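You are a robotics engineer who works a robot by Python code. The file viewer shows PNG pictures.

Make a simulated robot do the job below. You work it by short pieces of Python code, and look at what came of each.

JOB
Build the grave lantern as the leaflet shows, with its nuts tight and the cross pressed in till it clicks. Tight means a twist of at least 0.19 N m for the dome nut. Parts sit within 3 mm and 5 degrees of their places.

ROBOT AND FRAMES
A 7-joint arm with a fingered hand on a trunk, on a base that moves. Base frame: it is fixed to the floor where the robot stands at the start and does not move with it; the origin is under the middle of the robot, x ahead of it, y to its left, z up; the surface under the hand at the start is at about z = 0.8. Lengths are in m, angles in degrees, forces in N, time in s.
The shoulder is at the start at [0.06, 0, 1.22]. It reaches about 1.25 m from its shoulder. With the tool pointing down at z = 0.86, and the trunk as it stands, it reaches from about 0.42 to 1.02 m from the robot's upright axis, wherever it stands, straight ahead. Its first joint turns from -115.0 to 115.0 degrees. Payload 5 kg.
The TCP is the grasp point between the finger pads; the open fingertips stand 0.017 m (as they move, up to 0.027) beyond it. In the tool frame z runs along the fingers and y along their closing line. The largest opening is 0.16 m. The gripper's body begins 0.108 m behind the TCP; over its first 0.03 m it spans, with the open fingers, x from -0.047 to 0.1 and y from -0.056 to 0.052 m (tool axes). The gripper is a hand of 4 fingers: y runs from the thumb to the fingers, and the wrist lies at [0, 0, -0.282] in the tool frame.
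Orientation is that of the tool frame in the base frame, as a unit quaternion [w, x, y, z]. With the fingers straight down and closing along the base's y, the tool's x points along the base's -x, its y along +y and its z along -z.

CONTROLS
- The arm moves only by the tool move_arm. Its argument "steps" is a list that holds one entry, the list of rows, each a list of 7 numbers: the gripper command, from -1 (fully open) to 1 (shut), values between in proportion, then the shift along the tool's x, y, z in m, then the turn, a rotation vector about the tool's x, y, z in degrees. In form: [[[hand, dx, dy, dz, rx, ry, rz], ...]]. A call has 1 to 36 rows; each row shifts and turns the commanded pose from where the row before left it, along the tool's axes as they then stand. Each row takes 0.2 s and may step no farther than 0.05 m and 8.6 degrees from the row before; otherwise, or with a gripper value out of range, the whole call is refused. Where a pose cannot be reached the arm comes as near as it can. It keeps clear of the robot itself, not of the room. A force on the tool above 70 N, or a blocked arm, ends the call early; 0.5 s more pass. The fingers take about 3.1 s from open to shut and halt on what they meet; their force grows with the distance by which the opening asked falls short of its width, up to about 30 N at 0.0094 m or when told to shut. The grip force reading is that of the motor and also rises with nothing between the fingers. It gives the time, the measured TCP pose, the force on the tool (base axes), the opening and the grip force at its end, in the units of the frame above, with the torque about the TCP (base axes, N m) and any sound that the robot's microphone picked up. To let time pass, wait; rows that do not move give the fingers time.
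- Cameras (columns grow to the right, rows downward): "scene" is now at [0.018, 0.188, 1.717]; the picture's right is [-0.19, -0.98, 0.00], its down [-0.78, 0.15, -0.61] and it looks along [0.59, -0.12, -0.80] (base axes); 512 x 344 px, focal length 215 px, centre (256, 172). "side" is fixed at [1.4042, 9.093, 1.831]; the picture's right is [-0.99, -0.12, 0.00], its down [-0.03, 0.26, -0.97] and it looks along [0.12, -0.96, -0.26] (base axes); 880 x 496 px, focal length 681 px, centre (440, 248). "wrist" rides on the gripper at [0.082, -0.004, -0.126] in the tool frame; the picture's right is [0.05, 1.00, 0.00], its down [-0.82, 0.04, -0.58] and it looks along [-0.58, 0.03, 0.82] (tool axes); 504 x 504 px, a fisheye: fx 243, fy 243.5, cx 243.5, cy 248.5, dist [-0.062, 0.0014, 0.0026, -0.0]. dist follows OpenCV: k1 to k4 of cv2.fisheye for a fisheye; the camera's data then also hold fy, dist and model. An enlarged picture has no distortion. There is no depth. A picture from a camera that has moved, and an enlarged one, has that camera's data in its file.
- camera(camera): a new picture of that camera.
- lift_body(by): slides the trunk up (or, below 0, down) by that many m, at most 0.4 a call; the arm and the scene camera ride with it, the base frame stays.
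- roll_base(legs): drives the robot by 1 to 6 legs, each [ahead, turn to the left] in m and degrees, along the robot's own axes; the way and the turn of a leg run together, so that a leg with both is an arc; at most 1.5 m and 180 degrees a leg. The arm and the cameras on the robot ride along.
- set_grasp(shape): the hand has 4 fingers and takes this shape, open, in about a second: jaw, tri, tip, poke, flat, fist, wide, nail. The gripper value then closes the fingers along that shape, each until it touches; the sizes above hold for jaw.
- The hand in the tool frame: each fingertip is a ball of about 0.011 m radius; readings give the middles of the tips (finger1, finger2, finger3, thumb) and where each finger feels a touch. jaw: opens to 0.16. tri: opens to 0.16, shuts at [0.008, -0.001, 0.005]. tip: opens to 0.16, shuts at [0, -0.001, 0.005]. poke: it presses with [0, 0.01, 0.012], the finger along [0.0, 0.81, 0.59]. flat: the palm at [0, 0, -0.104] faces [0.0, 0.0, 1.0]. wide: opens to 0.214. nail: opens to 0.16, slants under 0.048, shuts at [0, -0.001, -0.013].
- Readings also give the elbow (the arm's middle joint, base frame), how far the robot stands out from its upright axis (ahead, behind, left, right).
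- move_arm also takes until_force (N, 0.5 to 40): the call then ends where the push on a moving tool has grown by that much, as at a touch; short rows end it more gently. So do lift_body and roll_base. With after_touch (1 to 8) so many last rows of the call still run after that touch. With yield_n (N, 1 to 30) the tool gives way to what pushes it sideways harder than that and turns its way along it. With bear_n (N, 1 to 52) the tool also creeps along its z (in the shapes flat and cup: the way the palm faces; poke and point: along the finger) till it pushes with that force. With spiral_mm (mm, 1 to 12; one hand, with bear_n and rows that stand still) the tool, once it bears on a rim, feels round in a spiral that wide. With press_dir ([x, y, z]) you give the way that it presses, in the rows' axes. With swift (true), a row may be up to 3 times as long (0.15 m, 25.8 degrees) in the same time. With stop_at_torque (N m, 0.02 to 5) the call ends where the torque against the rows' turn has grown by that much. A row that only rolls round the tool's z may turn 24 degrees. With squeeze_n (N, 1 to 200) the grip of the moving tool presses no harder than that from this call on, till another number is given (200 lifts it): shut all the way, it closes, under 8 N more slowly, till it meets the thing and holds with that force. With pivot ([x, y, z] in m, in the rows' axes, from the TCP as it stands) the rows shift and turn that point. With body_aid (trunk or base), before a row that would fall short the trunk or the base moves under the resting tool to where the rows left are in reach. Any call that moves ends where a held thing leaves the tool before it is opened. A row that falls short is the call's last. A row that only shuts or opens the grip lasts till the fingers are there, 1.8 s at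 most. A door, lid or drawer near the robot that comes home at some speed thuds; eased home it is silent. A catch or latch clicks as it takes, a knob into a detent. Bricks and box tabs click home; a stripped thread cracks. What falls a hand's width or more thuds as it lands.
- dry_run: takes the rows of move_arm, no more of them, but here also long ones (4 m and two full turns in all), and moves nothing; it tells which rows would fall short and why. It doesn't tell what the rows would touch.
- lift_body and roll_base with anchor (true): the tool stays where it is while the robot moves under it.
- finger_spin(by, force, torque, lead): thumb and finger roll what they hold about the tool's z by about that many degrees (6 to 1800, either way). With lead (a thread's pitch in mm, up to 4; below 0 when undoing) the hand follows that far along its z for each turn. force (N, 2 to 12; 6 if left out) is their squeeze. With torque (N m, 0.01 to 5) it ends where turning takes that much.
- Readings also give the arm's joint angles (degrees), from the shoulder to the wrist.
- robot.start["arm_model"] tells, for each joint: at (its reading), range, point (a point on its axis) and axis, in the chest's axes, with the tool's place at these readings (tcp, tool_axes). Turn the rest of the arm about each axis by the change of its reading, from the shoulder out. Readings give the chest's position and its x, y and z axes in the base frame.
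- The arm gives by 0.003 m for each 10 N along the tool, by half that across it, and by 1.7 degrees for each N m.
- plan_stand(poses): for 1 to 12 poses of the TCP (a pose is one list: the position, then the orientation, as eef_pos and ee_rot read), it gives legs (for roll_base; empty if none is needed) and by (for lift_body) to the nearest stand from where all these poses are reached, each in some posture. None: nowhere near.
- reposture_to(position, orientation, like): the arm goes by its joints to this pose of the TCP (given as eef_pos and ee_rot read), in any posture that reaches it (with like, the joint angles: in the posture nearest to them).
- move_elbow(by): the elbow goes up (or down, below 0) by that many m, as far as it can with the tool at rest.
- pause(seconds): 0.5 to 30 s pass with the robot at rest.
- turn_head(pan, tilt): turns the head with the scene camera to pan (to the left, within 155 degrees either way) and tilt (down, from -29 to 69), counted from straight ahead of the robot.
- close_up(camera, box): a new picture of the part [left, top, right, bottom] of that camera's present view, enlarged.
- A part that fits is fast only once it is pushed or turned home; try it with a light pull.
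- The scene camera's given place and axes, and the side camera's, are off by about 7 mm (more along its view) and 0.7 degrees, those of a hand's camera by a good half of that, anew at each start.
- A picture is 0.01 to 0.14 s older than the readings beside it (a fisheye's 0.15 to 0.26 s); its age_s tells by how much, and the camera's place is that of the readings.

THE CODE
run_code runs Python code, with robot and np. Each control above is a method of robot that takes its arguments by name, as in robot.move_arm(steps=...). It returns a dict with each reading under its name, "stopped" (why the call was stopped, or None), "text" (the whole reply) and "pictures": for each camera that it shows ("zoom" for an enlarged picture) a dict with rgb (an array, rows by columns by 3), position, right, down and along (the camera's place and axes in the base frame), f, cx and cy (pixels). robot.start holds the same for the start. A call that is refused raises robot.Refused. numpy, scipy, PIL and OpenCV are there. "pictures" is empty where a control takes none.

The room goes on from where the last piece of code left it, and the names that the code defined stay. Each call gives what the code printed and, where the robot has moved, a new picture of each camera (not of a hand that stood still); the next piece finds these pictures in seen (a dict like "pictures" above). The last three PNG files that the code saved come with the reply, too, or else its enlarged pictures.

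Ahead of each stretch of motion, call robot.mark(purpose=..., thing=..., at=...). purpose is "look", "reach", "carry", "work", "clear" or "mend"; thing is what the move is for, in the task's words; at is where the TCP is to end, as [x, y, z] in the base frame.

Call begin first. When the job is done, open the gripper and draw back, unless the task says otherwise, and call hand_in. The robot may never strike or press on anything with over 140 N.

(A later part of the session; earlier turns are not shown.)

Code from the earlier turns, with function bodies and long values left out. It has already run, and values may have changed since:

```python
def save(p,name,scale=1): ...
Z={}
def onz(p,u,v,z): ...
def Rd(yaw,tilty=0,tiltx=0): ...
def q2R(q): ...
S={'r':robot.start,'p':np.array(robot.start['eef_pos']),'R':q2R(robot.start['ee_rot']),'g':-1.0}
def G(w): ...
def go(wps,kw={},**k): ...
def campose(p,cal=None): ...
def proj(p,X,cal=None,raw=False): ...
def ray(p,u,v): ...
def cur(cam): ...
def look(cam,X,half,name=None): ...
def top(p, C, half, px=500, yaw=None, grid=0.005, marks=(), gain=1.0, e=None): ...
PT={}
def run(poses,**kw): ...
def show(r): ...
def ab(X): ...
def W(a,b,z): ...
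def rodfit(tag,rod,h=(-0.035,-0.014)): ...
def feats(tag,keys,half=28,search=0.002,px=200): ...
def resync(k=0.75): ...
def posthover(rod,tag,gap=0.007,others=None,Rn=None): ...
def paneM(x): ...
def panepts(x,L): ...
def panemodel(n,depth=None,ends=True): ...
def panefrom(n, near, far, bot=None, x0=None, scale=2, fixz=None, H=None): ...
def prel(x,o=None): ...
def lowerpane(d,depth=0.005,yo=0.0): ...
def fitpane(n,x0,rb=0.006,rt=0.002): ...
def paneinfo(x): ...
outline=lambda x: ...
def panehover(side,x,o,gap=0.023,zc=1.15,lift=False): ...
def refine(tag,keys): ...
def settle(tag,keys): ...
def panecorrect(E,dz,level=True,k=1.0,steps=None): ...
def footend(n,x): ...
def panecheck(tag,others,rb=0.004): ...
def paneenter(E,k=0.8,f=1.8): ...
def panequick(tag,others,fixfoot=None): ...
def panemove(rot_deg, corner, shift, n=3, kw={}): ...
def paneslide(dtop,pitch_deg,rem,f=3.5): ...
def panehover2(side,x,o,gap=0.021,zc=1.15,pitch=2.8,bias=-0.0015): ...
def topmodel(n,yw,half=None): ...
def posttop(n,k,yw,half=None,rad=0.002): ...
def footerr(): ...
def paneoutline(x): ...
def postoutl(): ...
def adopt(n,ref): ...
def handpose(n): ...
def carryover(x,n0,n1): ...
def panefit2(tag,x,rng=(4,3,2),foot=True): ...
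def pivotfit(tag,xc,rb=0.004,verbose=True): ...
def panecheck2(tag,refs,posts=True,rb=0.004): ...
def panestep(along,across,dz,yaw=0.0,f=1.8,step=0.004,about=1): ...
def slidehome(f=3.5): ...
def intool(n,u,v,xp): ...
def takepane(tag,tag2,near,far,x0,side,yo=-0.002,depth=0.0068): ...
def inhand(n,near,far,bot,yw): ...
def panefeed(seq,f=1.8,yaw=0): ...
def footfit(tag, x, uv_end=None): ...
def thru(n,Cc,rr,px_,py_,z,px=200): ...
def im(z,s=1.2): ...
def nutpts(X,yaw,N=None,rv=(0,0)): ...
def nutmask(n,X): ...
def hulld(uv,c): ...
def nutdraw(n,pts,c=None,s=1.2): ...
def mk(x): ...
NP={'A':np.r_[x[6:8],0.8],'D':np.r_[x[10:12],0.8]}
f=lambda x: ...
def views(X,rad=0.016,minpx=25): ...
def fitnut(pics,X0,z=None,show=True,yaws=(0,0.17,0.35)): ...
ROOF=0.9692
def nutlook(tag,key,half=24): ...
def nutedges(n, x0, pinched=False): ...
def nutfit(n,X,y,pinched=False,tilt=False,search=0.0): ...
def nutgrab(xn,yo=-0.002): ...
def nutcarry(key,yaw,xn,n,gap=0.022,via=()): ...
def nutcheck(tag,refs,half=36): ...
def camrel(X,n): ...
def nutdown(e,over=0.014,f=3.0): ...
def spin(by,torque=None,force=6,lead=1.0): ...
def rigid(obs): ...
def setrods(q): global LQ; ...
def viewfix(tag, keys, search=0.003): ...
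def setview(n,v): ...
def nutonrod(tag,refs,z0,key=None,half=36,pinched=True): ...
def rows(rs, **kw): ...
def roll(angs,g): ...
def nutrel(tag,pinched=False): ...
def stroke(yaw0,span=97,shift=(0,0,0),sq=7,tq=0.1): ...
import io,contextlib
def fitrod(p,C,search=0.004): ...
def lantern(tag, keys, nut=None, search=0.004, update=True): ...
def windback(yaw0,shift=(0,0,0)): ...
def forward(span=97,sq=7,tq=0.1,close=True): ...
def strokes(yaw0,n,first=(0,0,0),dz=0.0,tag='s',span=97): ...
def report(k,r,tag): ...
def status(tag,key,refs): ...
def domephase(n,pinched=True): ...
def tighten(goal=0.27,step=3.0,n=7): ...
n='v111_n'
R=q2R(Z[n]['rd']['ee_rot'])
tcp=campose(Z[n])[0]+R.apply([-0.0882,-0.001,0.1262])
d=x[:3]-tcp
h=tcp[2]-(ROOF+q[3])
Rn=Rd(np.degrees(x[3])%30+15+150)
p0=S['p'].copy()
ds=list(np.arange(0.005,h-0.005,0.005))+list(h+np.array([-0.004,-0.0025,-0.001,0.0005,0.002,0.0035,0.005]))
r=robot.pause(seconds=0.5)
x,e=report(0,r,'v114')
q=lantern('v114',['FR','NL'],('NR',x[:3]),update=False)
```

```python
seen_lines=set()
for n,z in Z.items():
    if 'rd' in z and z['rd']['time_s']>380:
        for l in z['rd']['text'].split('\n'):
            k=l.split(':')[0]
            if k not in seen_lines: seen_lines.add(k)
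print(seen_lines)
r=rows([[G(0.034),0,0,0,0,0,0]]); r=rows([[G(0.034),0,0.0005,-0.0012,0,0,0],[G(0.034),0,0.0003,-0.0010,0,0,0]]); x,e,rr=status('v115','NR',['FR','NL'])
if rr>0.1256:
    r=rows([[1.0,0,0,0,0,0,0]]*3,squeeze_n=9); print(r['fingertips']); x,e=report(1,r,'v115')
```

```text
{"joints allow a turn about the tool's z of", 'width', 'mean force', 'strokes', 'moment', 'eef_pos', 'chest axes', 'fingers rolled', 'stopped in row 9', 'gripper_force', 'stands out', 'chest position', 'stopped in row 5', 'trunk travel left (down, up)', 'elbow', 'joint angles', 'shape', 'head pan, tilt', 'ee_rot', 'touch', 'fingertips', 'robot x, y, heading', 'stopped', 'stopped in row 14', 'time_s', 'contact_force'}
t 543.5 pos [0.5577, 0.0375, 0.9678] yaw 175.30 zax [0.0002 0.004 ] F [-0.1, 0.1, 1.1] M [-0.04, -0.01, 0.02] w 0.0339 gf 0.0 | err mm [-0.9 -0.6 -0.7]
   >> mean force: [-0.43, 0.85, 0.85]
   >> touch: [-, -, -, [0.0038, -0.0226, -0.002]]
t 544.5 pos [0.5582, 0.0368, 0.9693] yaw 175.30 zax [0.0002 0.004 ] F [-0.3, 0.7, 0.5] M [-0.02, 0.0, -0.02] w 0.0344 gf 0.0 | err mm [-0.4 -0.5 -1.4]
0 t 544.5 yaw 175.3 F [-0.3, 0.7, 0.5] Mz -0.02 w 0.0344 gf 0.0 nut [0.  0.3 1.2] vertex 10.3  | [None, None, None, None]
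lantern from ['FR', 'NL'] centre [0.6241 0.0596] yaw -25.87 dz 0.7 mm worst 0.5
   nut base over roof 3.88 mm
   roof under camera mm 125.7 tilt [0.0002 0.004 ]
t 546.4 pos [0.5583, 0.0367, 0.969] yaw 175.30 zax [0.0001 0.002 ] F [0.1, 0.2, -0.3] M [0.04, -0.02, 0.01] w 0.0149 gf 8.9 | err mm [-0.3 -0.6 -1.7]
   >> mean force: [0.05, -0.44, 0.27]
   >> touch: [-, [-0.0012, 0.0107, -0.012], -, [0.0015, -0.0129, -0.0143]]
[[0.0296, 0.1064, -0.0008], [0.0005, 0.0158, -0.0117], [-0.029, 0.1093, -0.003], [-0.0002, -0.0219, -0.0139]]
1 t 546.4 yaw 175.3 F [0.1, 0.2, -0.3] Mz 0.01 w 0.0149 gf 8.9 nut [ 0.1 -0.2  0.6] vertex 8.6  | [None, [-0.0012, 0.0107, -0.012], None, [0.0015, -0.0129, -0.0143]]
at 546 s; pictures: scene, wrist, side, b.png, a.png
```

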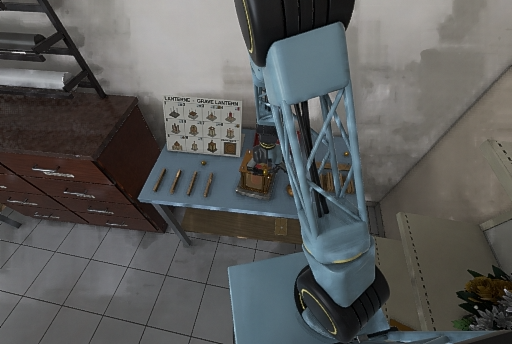

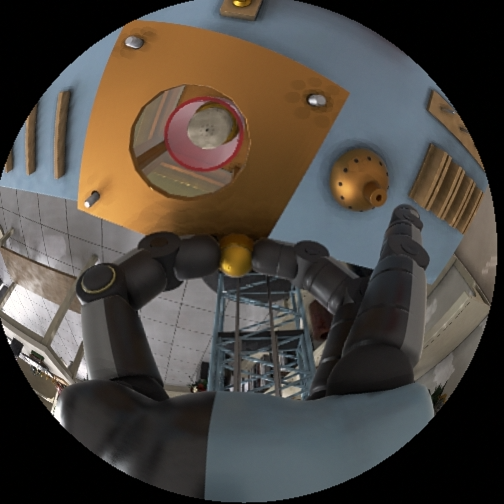

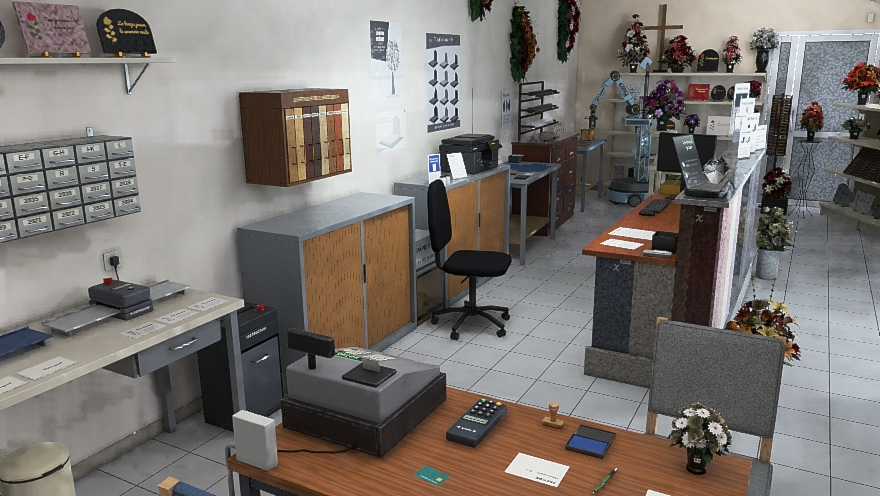

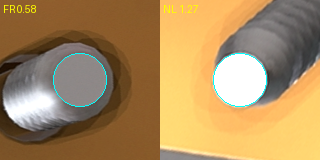

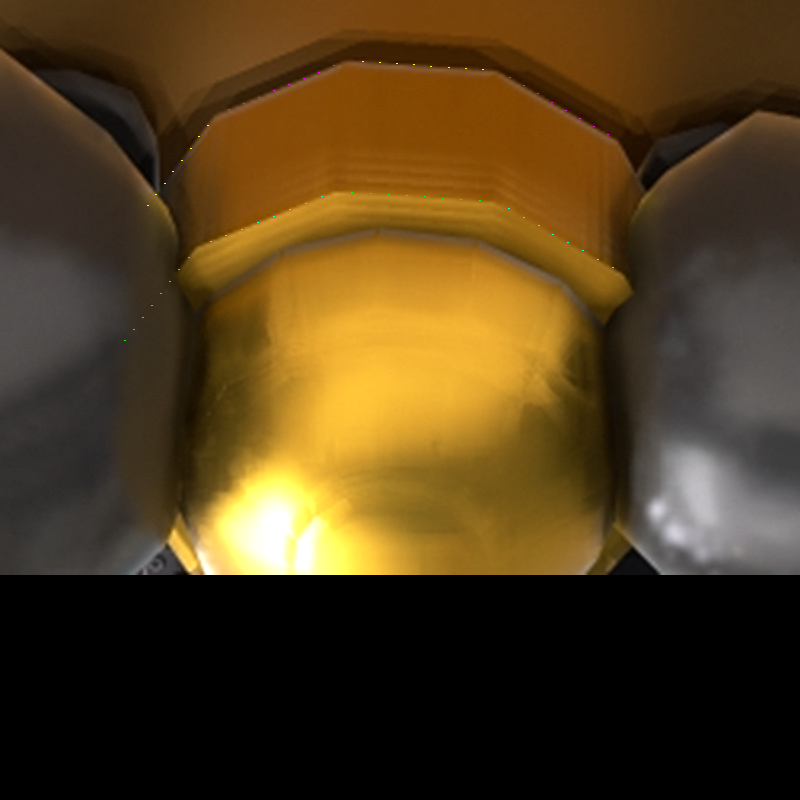

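```python
def tighten(goal=0.27,step=3.0,n=7,tag='t',gmin=10):
    for k in range(n):
        with contextlib.redirect_stdout(io.StringIO()): r=rows(roll([step/2,step/2],1.0),stop_at_torque=0.25)
        x,e=report(k,r,tag); extra_=[l for l in r['text'].split('\n') if l.split(':')[0] not in seen_lines]
        if extra_: print('   >>',extra_)
        if r['stopped'] or r['moment'][2]>=goal or r['gripper_force']<gmin or np.linalg.norm(r['contact_force'])>9 or abs(e[0])>0.003 or e[2]>0.003: break
    return r
r=rows([[1.0,0,0,0,0,0,0]]*2,squeeze_n=20); print(r['fingertips']); x,e=report(0,r,'v116')
if not r['stopped'] and np.linalg.norm(r['contact_force'])<7: r=tighten(tag='v117',n=8)
```

```text
t 547.2 pos [0.5583, 0.0367, 0.9688] yaw 175.41 zax [0.0001 0.002 ] F [0.5, -1.4, -0.3] M [-0.04, -0.03, 0.05] w 0.0132 gf 19.7 | err mm [-0.3 -0.6 -1.9]
   >> mean force: [-0.1, -1.13, 0.15]
   >> touch: [-, [-0.0018, 0.0101, -0.012], -, [0.0015, -0.013, -0.0148]]
[[0.03, 0.1057, -0.0002], [0.0005, 0.0158, -0.0117], [-0.0304, 0.0951, 0.0039], [-0.0007, -0.0211, -0.0149]]
0 t 547.2 yaw 175.4 F [0.5, -1.4, -0.3] Mz 0.05 w 0.0132 gf 19.7 nut [ 0.1 -0.3  0.3] vertex 8.4  | [None, [-0.0018, 0.0101, -0.012], None, [0.0015, -0.013, -0.0148]]
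0 t 547.9 yaw 172.5 F [-1.0, -1.1, -0.2] Mz 0.21 w 0.0126 gf 19.9 nut [-0.3 -0.   0.5] vertex 7.2  | [None, [-0.0006, 0.0108, -0.0115], None, [0.0006, -0.0125, -0.0143]]
1 t 548.6 yaw 169.8 F [-0.2, 0.1, -0.4] Mz 0.22 w 0.0125 gf 20.0 nut [-0.5  0.6  0.8] vertex 6.9  | [None, [-0.0007, 0.0112, -0.0117], None, [0.0014, -0.0128, -0.0135]]
2 t 549.4 yaw 166.6 F [1.9, -0.6, -0.2] Mz 0.21 w 0.0125 gf 20.4 nut [-0.4  0.5  0.5] vertex 7.5  | [None, [-0.001, 0.0106, -0.0122], None, [0.0, -0.013, -0.0136]]
3 t 550.0 yaw 163.8 F [3.7, -1.4, -0.5] Mz 0.1 w 0.0129 gf 19.9 nut [-1.   0.1  1.2] vertex 6.7  | [None, [-0.0005, 0.0112, -0.0113], None, [-0.0025, -0.0131, -0.0139]]
4 t 550.6 yaw 160.5 F [6.3, -3.7, 0.9] Mz 0.03 w 0.0124 gf 20.2 nut [-2.6  0.3  1.1] vertex 6.8  | [None, [-0.0023, 0.0117, -0.0118], None, [-0.0031, -0.0131, -0.0142]]
5 t 551.3 yaw 157.5 F [6.9, -5.5, -0.4] Mz 0.1 w 0.0123 gf 20.2 nut [-3.   0.8  1.1] vertex 8.2  | [None, [-0.0023, 0.0103, -0.0126], None, [-0.0033, -0.0116, -0.0142]]
6 t 552.1 yaw 154.5 F [8.1, -6.9, 0.0] Mz 0.09 w 0.0119 gf 20.1 nut [-3.9 -0.5  1.2] vertex 7.6  | [None, [-0.0018, 0.0102, -0.0121], None, [-0.0023, -0.0122, -0.0133]]
at 552 s; pictures: scene, wrist, side, a.png
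```

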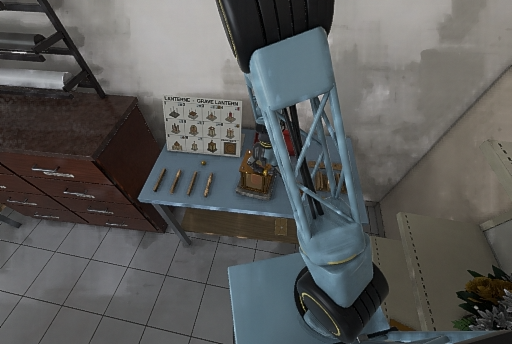

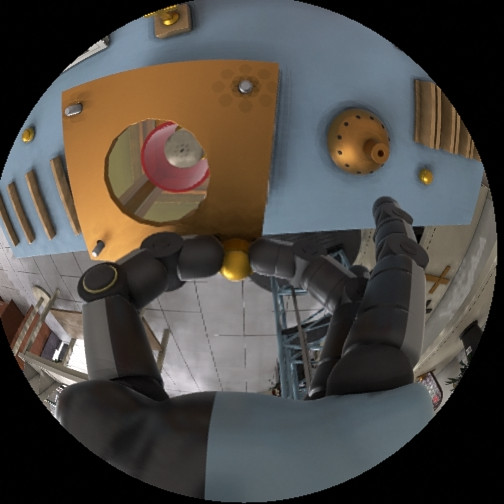

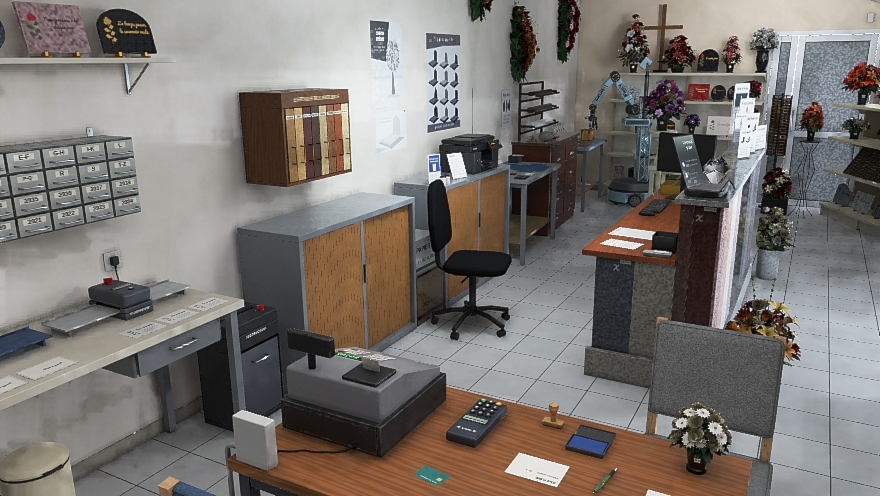

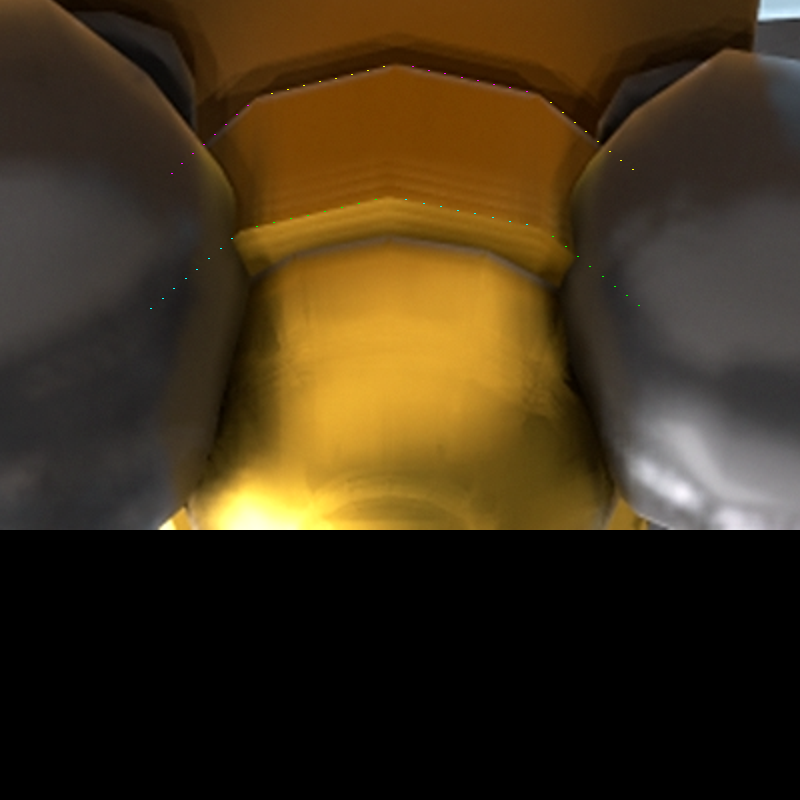

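```python
GO=G(0.034)
r=rows([[GO,0,0,0,0,0,0]]); r=rows(roll([-5,-9,-7.5],GO)+[[GO,0,0,0,0,0,0]]); x,e,rr=status('v118','NR',['FR','NL']); domephase('v118x0_n',False);
```

```text
t 555.3 pos [0.5623, 0.0338, 0.9684] yaw 154.35 zax [-0.0028 -0.0035] F [-1.1, 0.9, 0.3] M [0.01, -0.01, 0.0] w 0.0362 gf 0.1 | err mm [ 3.7 -3.5 -2.3]
   >> mean force: [0.83, -0.71, 0.23]
t 556.6 pos [0.5584, 0.0362, 0.9686] yaw 175.64 zax [-0.002   0.0001] F [-0.6, -0.2, 0.2] M [-0.02, -0.03, 0.01] w 0.0365 gf 0.0 | err mm [-0.2 -1.1 -2.1]
0 t 556.6 yaw 175.6 F [-0.6, -0.2, 0.2] Mz 0.01 w 0.0365 gf 0.0 nut [0.4 0.7 0.7] vertex 8.3  | [None, None, None, None]
lantern from ['FR', 'NL'] centre [0.6242 0.0582] yaw -26.06 dz 0.5 mm worst 0.6
   nut base over roof 4.24 mm
   roof under camera mm 125.5 tilt [-0.002   0.0001]
v118x0_n 12-gon 8.3 16-gon 1.0 fit 0.018/0.103 mm diffs [np.float64(-7.3), np.float64(7.7), np.float64(0.2)]
at 557 s; pictures: scene, wrist, side, a.png, b.png
```

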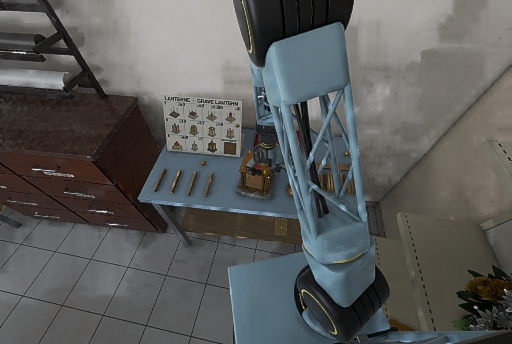

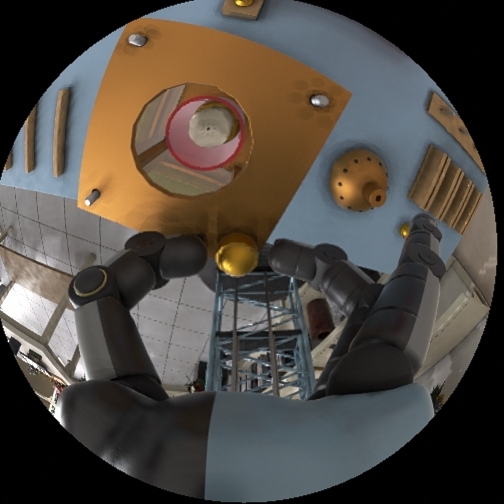

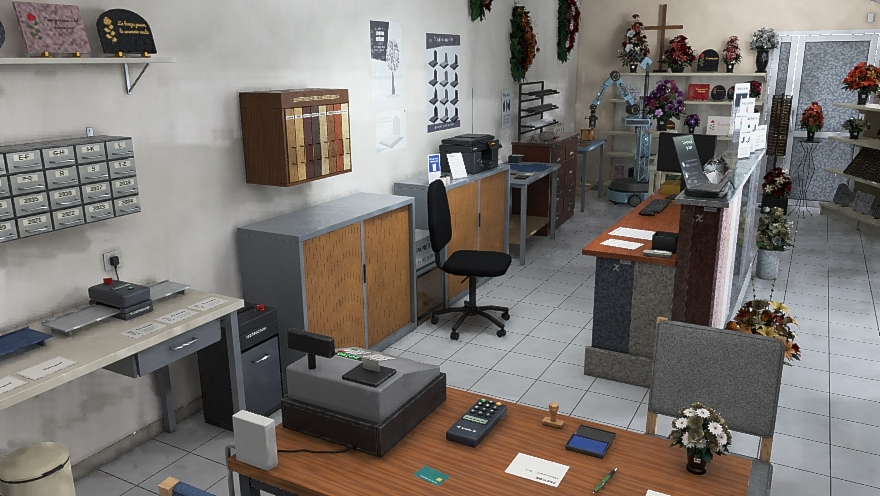

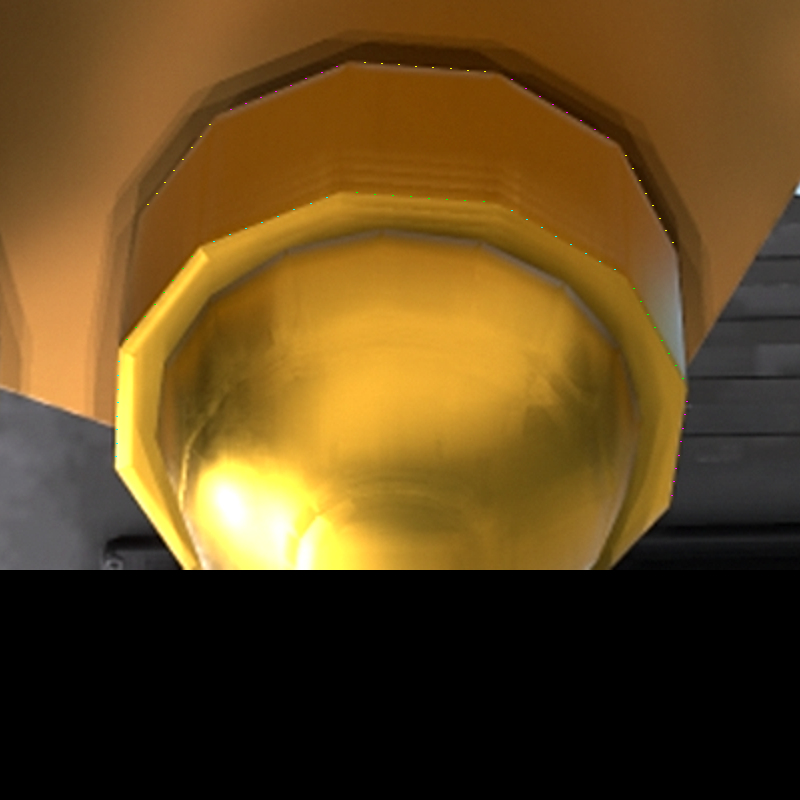

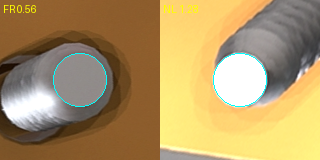

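```python
import inspect
robot.mark(purpose="work",thing="dome nut",at=[0.5584,0.0362,0.9686])
r=rows([[1,0,0,0,0,0,0]]*3,squeeze_n=200)
x,e=report(0,r,'h0')
if np.linalg.norm(r['contact_force'])<9 and r['gripper_force']>12:
    r=tighten(goal=0.27,step=2.0,n=4,tag='h1')
```

```text
t 558.5 pos [0.5564, 0.0369, 0.9669] yaw 175.64 zax [-0.002   0.0001] F [-0.3, -1.4, 0.5] M [-0.03, -0.01, 0.04] w 0.0123 gf 30.2 | err mm [-2.2 -0.4 -3.8]
   >> mean force: [0.02, -0.5, 0.37]
   >> touch: [-, [-0.0003, 0.0105, -0.0132], -, [-0.001, -0.0131, -0.0151]]
0 t 558.5 yaw 175.6 F [-0.3, -1.4, 0.5] Mz 0.04 w 0.0123 gf 30.2 nut [ 0.5 -0.3  0.2] vertex 6.0  | [None, [-0.0003, 0.0105, -0.0132], None, [-0.001, -0.0131, -0.0151]]
0 t 559.2 yaw 173.8 F [-1.2, -3.1, 0.7] Mz 0.12 w 0.0122 gf 29.5 nut [ 0.4 -0.4  0.6] vertex 5.6  | [None, [0.0002, 0.0097, -0.0129], None, [0.0011, -0.0127, -0.0155]]
1 t 559.7 yaw 172.4 F [-1.1, -1.0, -1.1] Mz 0.17 w 0.0121 gf 30.2 nut [ 0.1 -0.2  0.7] vertex 5.1  | [None, [-0.001, 0.0101, -0.0128], None, [0.0005, -0.0131, -0.0159]]
2 t 560.4 yaw 170.4 F [-1.3, -1.0, 1.1] Mz 0.23 w 0.0122 gf 30.1 nut [ 0.5 -0.1  0.7] vertex 5.5  | [None, [-0.001, 0.0094, -0.0132], None, [0.0003, -0.0131, -0.0151]]
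3 t 561.3 yaw 168.3 F [-1.9, -0.8, -0.5] Mz 0.3 w 0.0121 gf 29.9 nut [ 0.5 -0.1  0.1] vertex 4.9  | [None, [-0.0006, 0.0107, -0.0124], None, [0.0009, -0.0126, -0.0144]]
at 561 s; pictures: scene, wrist, side, a.png
```

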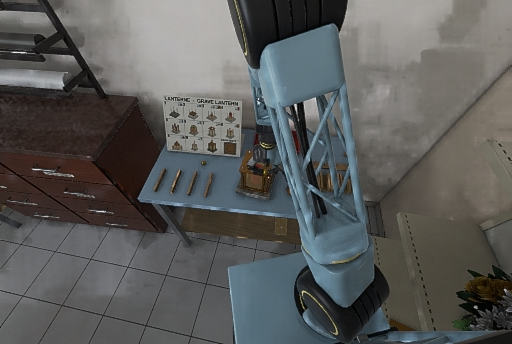

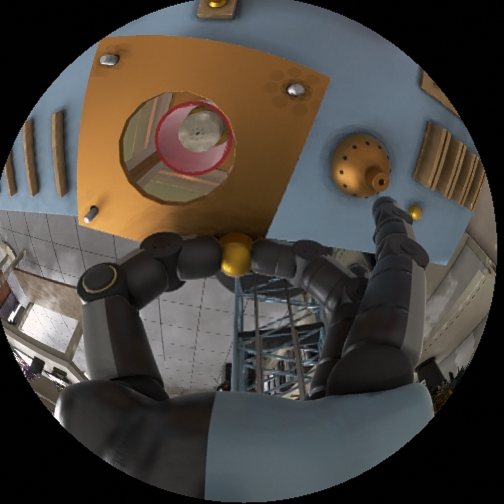

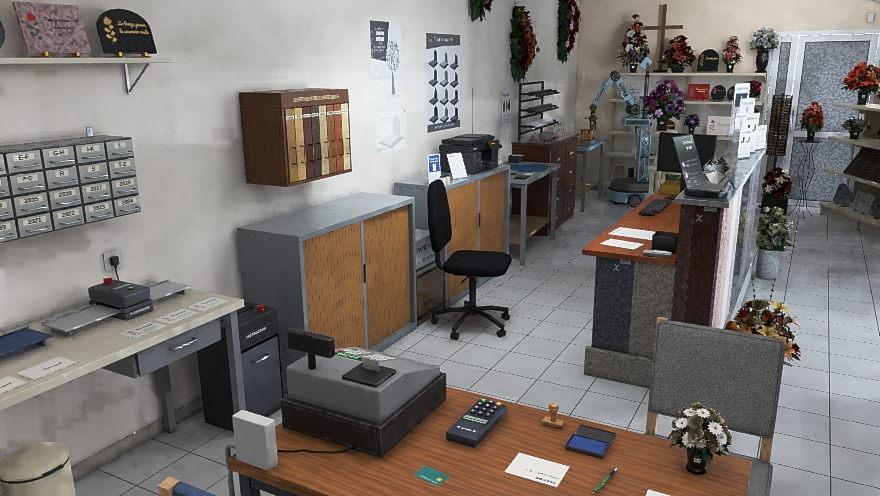

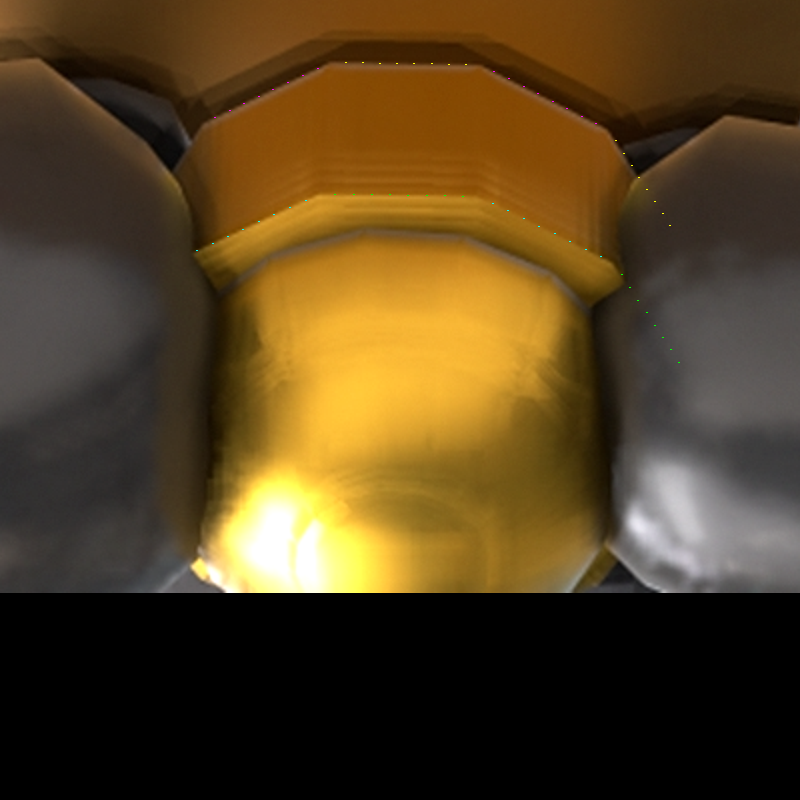

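```python
p=cur('wrist'); R=q2R(S['r']['ee_rot']); o=np.array(S['r']['eef_pos'])
def ontool(p,u,v,x):
    c,d=ray(p,u,v); c=R.inv().apply(c-o); d=R.inv().apply(d); t=(x-c[0])/d[0]; return np.round((c+t*d)*1000,1)
for nm,(u,v,x) in dict(j1=(161,243,0.012),j2=(100,280,0.013),j2out=(78,283,0.013),j2low=(95,262,0.013),j2c=(80,272,0.013),j1low=(160,232,0.012),base=(60,400,0.013),f1=(312,248,0.012),f2=(350,290,0.012),sp=(385,205,0.03)).items(): print(nm,ontool(p,u,v,x))
for (u,v) in [(300,247),(350,252),(450,262),(60,213),(20,211),(460,245),(480,215)]:
    print((u,v),ab(onz(p,u,v,0.80)))
for k in NP: print(k,ab(NP[k]))
save(p,'a.png',3)
```

```text
j1 [ 12.  -42.4 -17.4]
j2 [ 13.  -60.1 -49.2]
j2out [ 13.  -68.4 -51.5]
j2low [ 13.  -68.3 -37. ]
j2c [ 13.  -71.4 -44.5]
j1low [ 12.  -46.1  -6.1]
base [ 13.  -47.9 -97.5]
f1 [ 12.   41.7 -16.3]
f2 [ 12.   51.8 -48.6]
sp [30.  86.9  5.9]
(300, 247) [-0.1551 -0.1627  0.8   ]
(350, 252) [-0.1529 -0.2396  0.8   ]
(450, 262) [-0.1483 -0.4001  0.8   ]
(60, 213) [-0.1486  0.1747  0.8   ]
(20, 211) [-0.1534  0.2275  0.8   ]
(460, 245) [-0.1168 -0.3943  0.8   ]
(480, 215) [-0.0677 -0.3886  0.8   ]
A [0.0996 0.2845 0.8028]
D [ 0.2626 -0.5024  0.8028]
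B [-0.1042 -0.238   0.8028]
C [-0.0519 -0.3455  0.8028]
at 561 s; pictures: a.png
```

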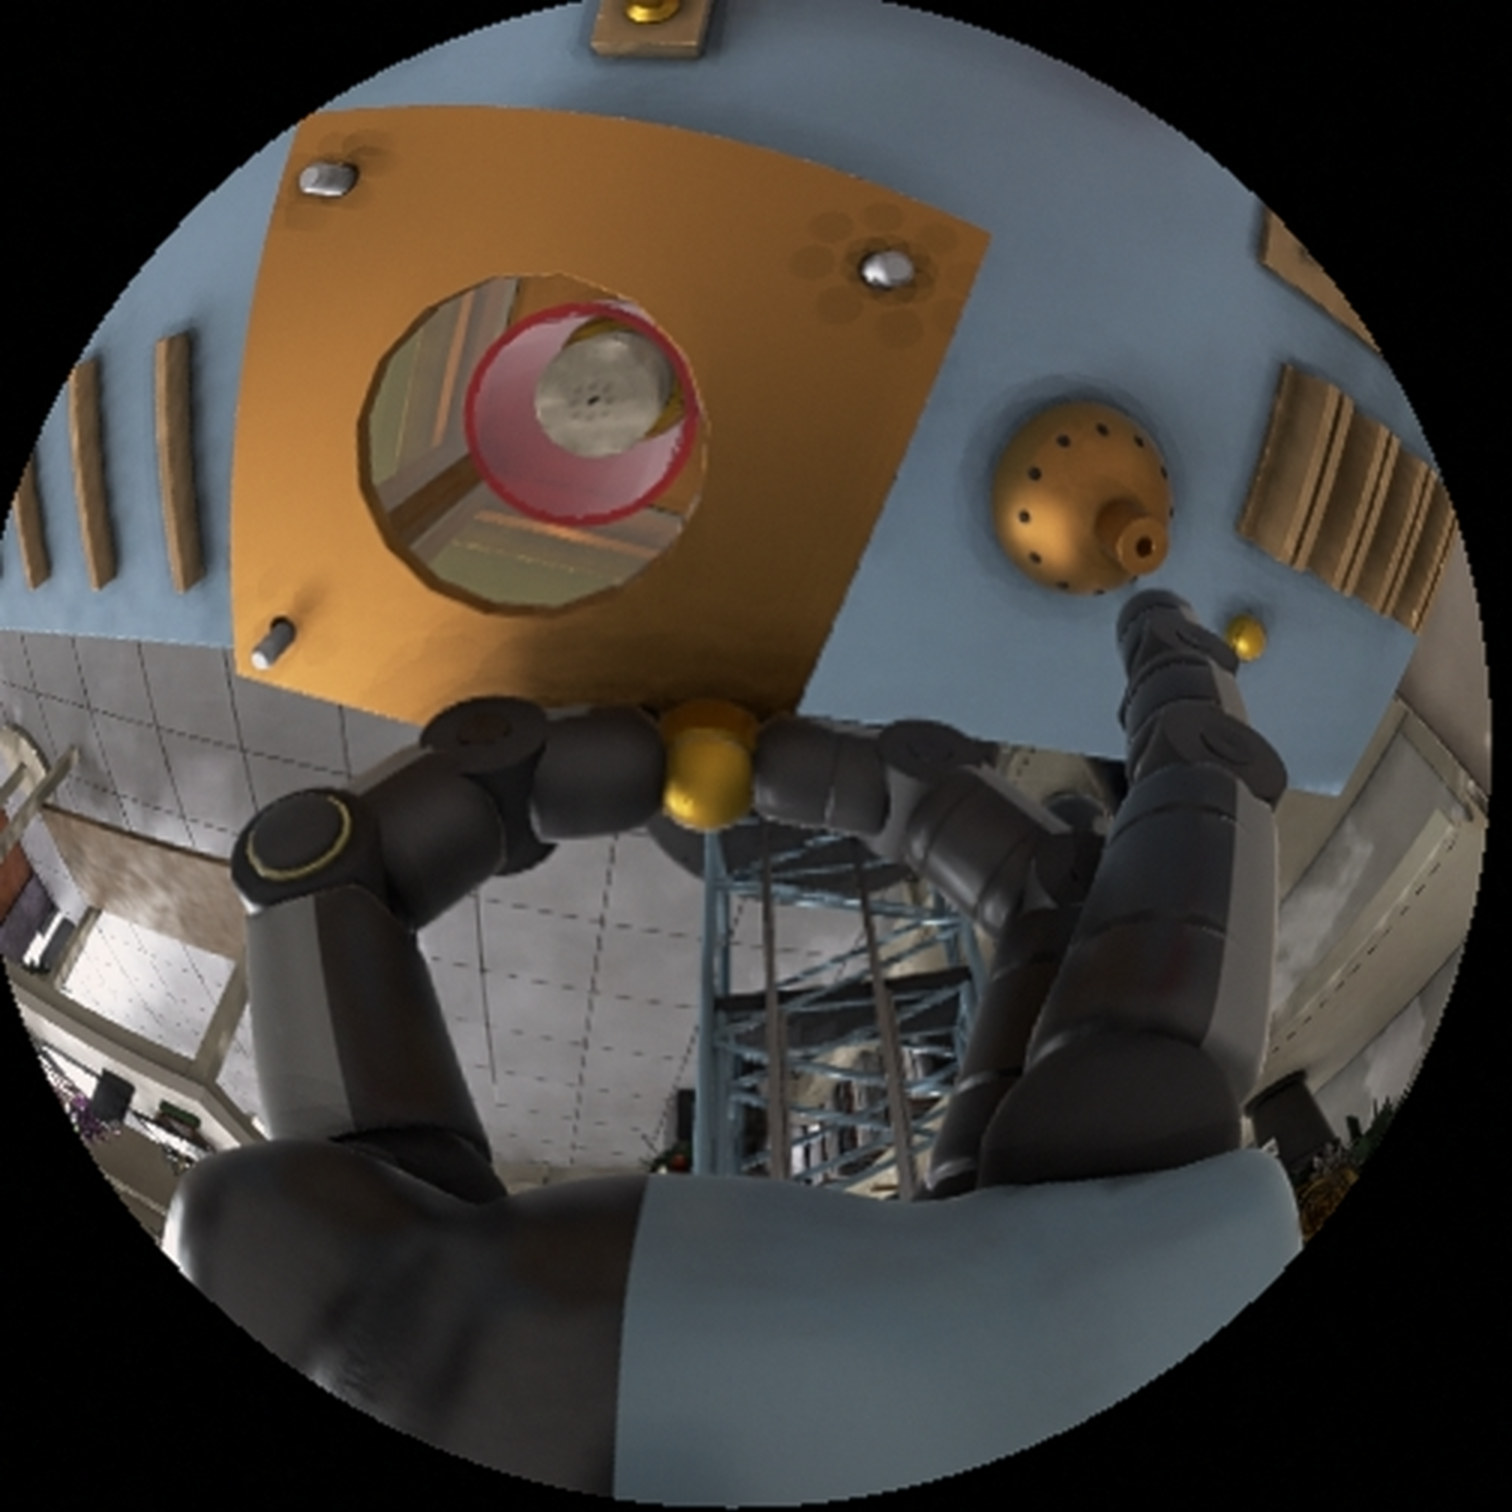

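```python
print(proj(p,NP['C']+[0,0,0.01]),proj(p,PT['dome']),proj(p,PT['rodFR']))
```

```text
[416.2658 213.9862] [381.1659 182.6068] [303.3312  90.0566]
at 561 s; pictures: none, as the robot has not moved
```

```python
def fray(p,u,v):
    o,M=campose(p); x=(u-p['cx'])/p['f']; y=(v-p['cy'])/p['fy']; td=np.hypot(x,y); th=td; k=p['dist']
    for _ in range(30): th=td/(1+k[0]*th**2+k[1]*th**4+k[2]*th**6+k[3]*th**8)
    return o,M@np.array([np.sin(th)*x/td,np.sin(th)*y/td,np.cos(th)])
def ontool(p,u,v,x):
    c,d=fray(p,u,v); c=R.inv().apply(c-o); d=R.inv().apply(d); t=(x-c[0])/d[0]; return np.round((c+t*d)*1000,1)
def fz(p,u,v,z):
    c,d=fray(p,u,v); return c+d*(z-c[2])/d[2]
for nm,(u,v,x) in dict(j1=(161,243,0.012),j2=(100,280,0.013),j2out=(78,283,0.013),j2low=(95,262,0.013),j2c=(80,272,0.013),j1low=(160,232,0.012),j1out=(141,245,0.012),base=(60,400,0.013),f1=(312,248,0.012),f2=(350,290,0.012),sp=(385,205,0.03)).items(): print(nm,ontool(p,u,v,x))
for (u,v) in [(300,241),(350,250),(447,265),(60,213),(20,211),(460,235),(470,215)]:
    print((u,v),ab(fz(p,u,v,0.80)))
print('pane rack corners',[np.round(ab(fz(p,u,v,0.80)),3) for u,v in[(413,178),(471,210),(428,122)]])
print('roof corners',[np.round(fz(p,u,v,ROOF),4) for u,v in[(330,78),(100,39),(79,224)]])
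i=top(cur('wrist'),W(0.0,-0.36,0.80),0.22,900,grid=0.05,gain=1.2); i.save('a.png')
```

```text
j1 [ 12.  -44.6 -17.3]
j2 [ 13.  -69.  -53.1]
j2out [ 13.  -82.3 -57.4]
j2low [ 13.  -79.8 -39.6]
j2c [ 13.  -85.9 -49. ]
j1low [ 12.  -48.9  -5.4]
j1out [ 12.  -56.7 -20.1]
base [  13.   -62.6 -119.4]
f1 [ 12.   43.  -16.2]
f2 [ 12.   55.8 -50.9]
sp [ 30.  110.3  19.8]
(300, 241) [-0.1442 -0.1614  0.8   ]
(350, 250) [-0.1476 -0.2515  0.8   ]
(447, 265) [-0.147 -0.55   0.8  ]
(60, 213) [-0.1423  0.2507  0.8   ]
(20, 211) [-0.1445  0.3927  0.8   ]
(460, 235) [-0.0659 -0.536   0.8   ]
(470, 215) [-0.0136 -0.5403  0.8   ]
pane rack corners [array([ 0.001, -0.319,  0.8  ]), array([-0.002, -0.535,  0.8  ]), array([ 0.1  , -0.319,  0.8  ])]
roof corners [array([ 0.6547, -0.0274,  0.9692]), array([0.7134, 0.0914, 0.9692]), array([0.5958, 0.1489, 0.9692])]
at 561 s; pictures: a.png
```

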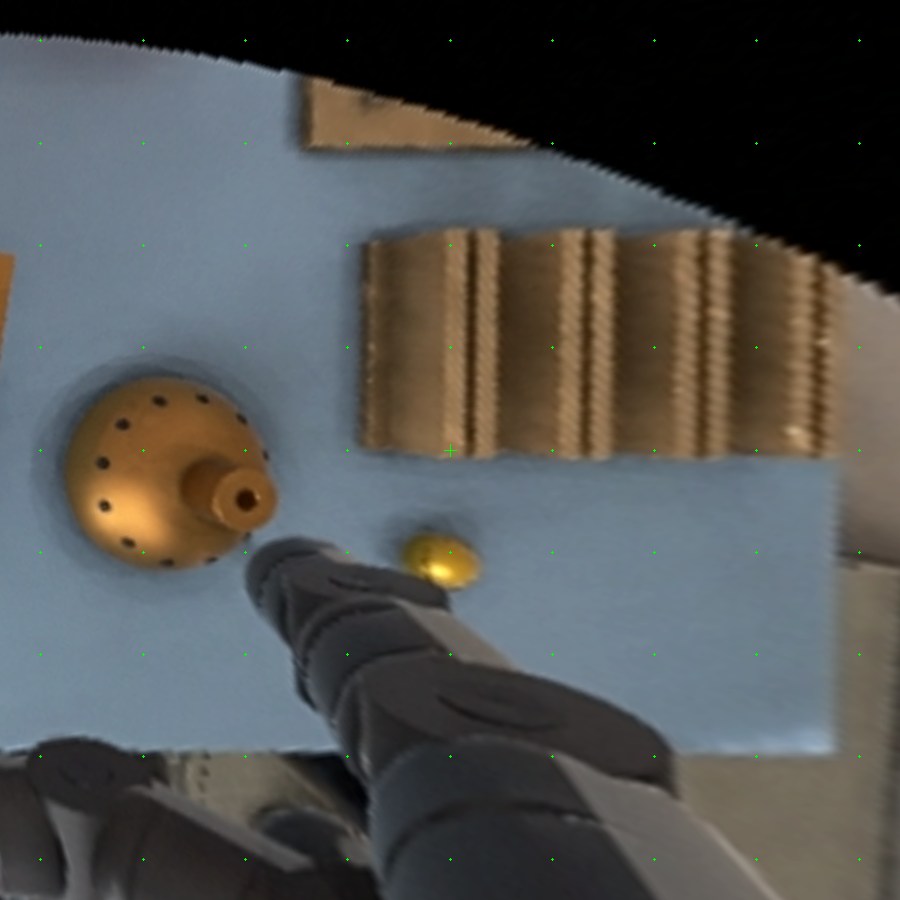

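```python
seenT=set()
for n,z in Z.items():
    rd=z.get('rd')
    if rd and rd['time_s'] not in seenT and rd.get('shape') in('tip','nail') and rd['time_s']>330:
        seenT.add(rd['time_s']); print(rd['time_s'],rd['shape'],rd['width'],rd['gripper_force'],rd['fingertips'][0],rd['fingertips'][1],rd['fingertips'][3])
```

```text
388.6 tip 0.0297 0.1 [0.0305, 0.1232, -0.0125] [0.0001, 0.0259, 0.0069] [0.0002, -0.0274, 0.0035]
424.1 tip 0.0264 0.1 [0.0296, 0.0958, 0.0044] [0.0001, 0.0242, 0.0057] [-0.0004, -0.0254, 0.0039]
429.1 tip 0.0358 0.1 [0.0305, 0.122, -0.0132] [0.0002, 0.0277, 0.0057] [0.0, -0.0295, 0.0042]
465.3 tip 0.029 0.0 [0.0303, 0.0973, 0.0025] [0.0, 0.0237, 0.0056] [-0.0003, -0.0241, 0.0034]
467.7 tip 0.0354 0.0 [0.0294, 0.1249, -0.015] [0.0002, 0.0282, 0.007] [-0.0006, -0.0303, 0.0043]
470.7 tip 0.0195 7.2 [0.0303, 0.0956, 0.0048] [0.0004, 0.0206, 0.0063] [0.0, -0.0217, 0.0028]
475.8 tip 0.0262 7.0 [0.0301, 0.104, -0.0005] [0.0001, 0.0202, 0.0048] [0.0003, -0.0244, 0.0034]
476.5 tip 0.0248 6.7 [0.0304, 0.0954, 0.0042] [0.0001, 0.0202, 0.0048] [0.0003, -0.0244, 0.0034]
478.7 tip 0.0325 0.1 [0.0304, 0.1242, -0.0137] [-0.0002, 0.0274, 0.0057] [-0.0001, -0.0295, 0.0044]
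481.5 tip 0.02 7.8 [0.0303, 0.0951, 0.0044] [-0.0006, 0.0202, 0.0059] [-0.0007, -0.0214, 0.0041]
488.2 tip 0.02 6.6 [0.0299, 0.0948, 0.0055] [0.0005, 0.0202, 0.0064] [0.0, -0.0212, 0.004]
493.7 tip 0.0217 7.0 [0.0303, 0.0951, 0.0042] [0.0002, 0.0207, 0.0051] [0.0007, -0.0215, 0.0031]
500.4 tip 0.0189 5.1 [0.0298, 0.103, 0.0005] [0.0004, 0.0201, 0.0063] [0.0003, -0.0202, 0.0026]
507.2 tip 0.0197 7.8 [0.0299, 0.0949, 0.0048] [0.0002, 0.0197, 0.0066] [0.0001, -0.0192, 0.003]
511.4 tip 0.0338 0.1 [0.0298, 0.1236, -0.0141] [-0.0001, 0.0303, 0.0069] [0.0, -0.0286, 0.0033]
512.3 tip 0.0335 0.0 [0.0298, 0.1236, -0.0141] [-0.0003, 0.0271, 0.0059] [0.0, -0.0286, 0.0033]
513.9 tip 0.0199 16.0 [0.0303, 0.1115, -0.0043] [0.0004, 0.0197, 0.0065] [-0.0003, -0.0216, 0.0047]
519.6 tip 0.02 5.9 [0.0297, 0.1111, -0.0044] [0.0004, 0.0197, 0.0065] [0.0, -0.0215, 0.0039]
523.5 tip 0.0344 0.0 [0.0301, 0.1224, -0.0117] [0.0003, 0.0268, 0.006] [0.0007, -0.0293, 0.0038]
526.9 tip 0.0164 28.4 [0.0305, 0.0959, 0.0039] [0.0, 0.0149, 0.0043] [-0.0007, -0.0152, 0.0015]
534.3 nail 0.0361 0.1 [0.0297, 0.1254, -0.0155] [0.0002, 0.028, -0.0101] [0.0001, -0.0313, -0.0136]
537.9 nail 0.0362 0.0 [0.0297, 0.1254, -0.0155] [-0.0005, 0.0286, -0.0118] [0.0001, -0.0313, -0.0136]
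538.9 nail 0.0299 0.0 [0.0297, 0.1254, -0.0155] [-0.0006, 0.0263, -0.0119] [-0.0001, -0.0237, -0.0143]
541.2 nail 0.0267 0.1 [0.0297, 0.1254, -0.0155] [-0.0006, 0.0263, -0.0119] [0.0001, -0.0199, -0.0138]
544.5 nail 0.0344 0.0 [0.0291, 0.1224, -0.0128] [0.0003, 0.0285, -0.0119] [0.0003, -0.0298, -0.0128]
546.4 nail 0.0149 8.9 [0.0296, 0.1064, -0.0008] [0.0005, 0.0158, -0.0117] [-0.0002, -0.0219, -0.0139]
547.2 nail 0.0132 19.7 [0.03, 0.1057, -0.0002] [0.0005, 0.0158, -0.0117] [-0.0007, -0.0211, -0.0149]
547.9 nail 0.0126 19.9 [0.0299, 0.1023, 0.0022] [0.0005, 0.0158, -0.0117] [-0.0001, -0.0214, -0.014]
548.6 nail 0.0125 20.0 [0.0304, 0.0993, 0.0035] [0.0005, 0.0158, -0.0117] [-0.0001, -0.0214, -0.014]
549.4 nail 0.0125 20.4 [0.0304, 0.0993, 0.0035] [0.0005, 0.0158, -0.0117] [-0.0001, -0.0214, -0.014]
550.0 nail 0.0129 19.9 [0.0304, 0.0993, 0.0035] [0.0005, 0.0158, -0.0117] [-0.0001, -0.0214, -0.014]
550.6 nail 0.0124 20.2 [0.0304, 0.0993, 0.0035] [0.0005, 0.0158, -0.0117] [0.0, -0.0199, -0.014]
551.3 nail 0.0123 20.2 [0.0304, 0.0993, 0.0035] [0.0005, 0.0158, -0.0117] [0.0, -0.0199, -0.014]
552.1 nail 0.0119 20.1 [0.0304, 0.0993, 0.0035] [-0.0002, 0.0149, -0.0123] [0.0, -0.0199, -0.014]
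556.6 nail 0.0365 0.0 [0.0302, 0.1243, -0.0146] [0.0003, 0.0279, -0.0121] [-0.0004, -0.0291, -0.0143]
558.5 nail 0.0123 30.2 [0.0297, 0.1083, -0.0019] [-0.0002, 0.0153, -0.0132] [-0.0003, -0.0203, -0.015]
559.2 nail 0.0122 29.5 [0.0298, 0.099, 0.0029] [-0.0002, 0.0153, -0.0132] [-0.0003, -0.0203, -0.015]
559.7 nail 0.0121 30.2 [0.0298, 0.099, 0.0029] [-0.0002, 0.0153, -0.0132] [-0.0003, -0.0203, -0.015]
560.4 nail 0.0122 30.1 [0.0298, 0.099, 0.0029] [-0.0002, 0.0153, -0.0132] [-0.0003, -0.0203, -0.015]
561.3 nail 0.0121 29.9 [0.0298, 0.099, 0.0029] [0.0003, 0.0149, -0.0122] [-0.0003, -0.0203, -0.015]
at 561 s; pictures: none, as the robot has not moved
```

```python
robot.mark(purpose="clear",thing="dome nut",at=[0.557,0.037,1.01])
r=rows([[GO,0,0,0,0,0,0]])
assert r['width']>0.03 and np.linalg.norm(r['contact_force'])<4
p0=S['p'].copy(); C=NP['C']
robot.mark(purpose="reach",thing="dome nut",at=[float(C[0]),float(C[1]),0.80])
r=go([(p0+[0,0,0.06],None),([0.505,-0.125,1.02],Rd(-205)),([C[0],C[1],0.91],Rd(-218)),([C[0],C[1],0.843],None)],rad=0.04,v=0.04,acc=0.008)
X,y,X2=nutlook('c1','C')
```

```text
t 562.9 pos [0.558, 0.0377, 0.9698] yaw 167.83 zax [-0.0002 -0.002 ] F [0.4, -0.6, 0.4] M [0.0, -0.02, 0.03] w 0.0355 gf 0.0 | err mm [-0.6  0.4 -0.9]
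   >> mean force: [-0.32, -0.54, -0.31]
t 566.3 pos [0.4686, -0.2364, 0.8415] yaw 142.44 zax [0.0013 0.0038] F [0.2, -0.1, 1.0] M [0.02, -0.05, -0.01] w 0.0359 gf 0.0 | err mm [-0.4 -1.2 -1.5]
['c1_n'] nut [ 0.4683 -0.2332  0.8028] [-0.0531 -0.3438  0.8028] vertex yaw 6.6 med px 1.46
['c1_n'] nut [ 0.4686 -0.2334  0.8034] [-0.0528 -0.344   0.8034] vertex yaw 6.6 med px 1.04
nut in tool mm [-2.1133 -2.1962 38.7113] free z [-1.7761 -2.1793 38.0677] flat vs pinch -0.9
at 566 s; pictures: scene, wrist, side, a.png
```

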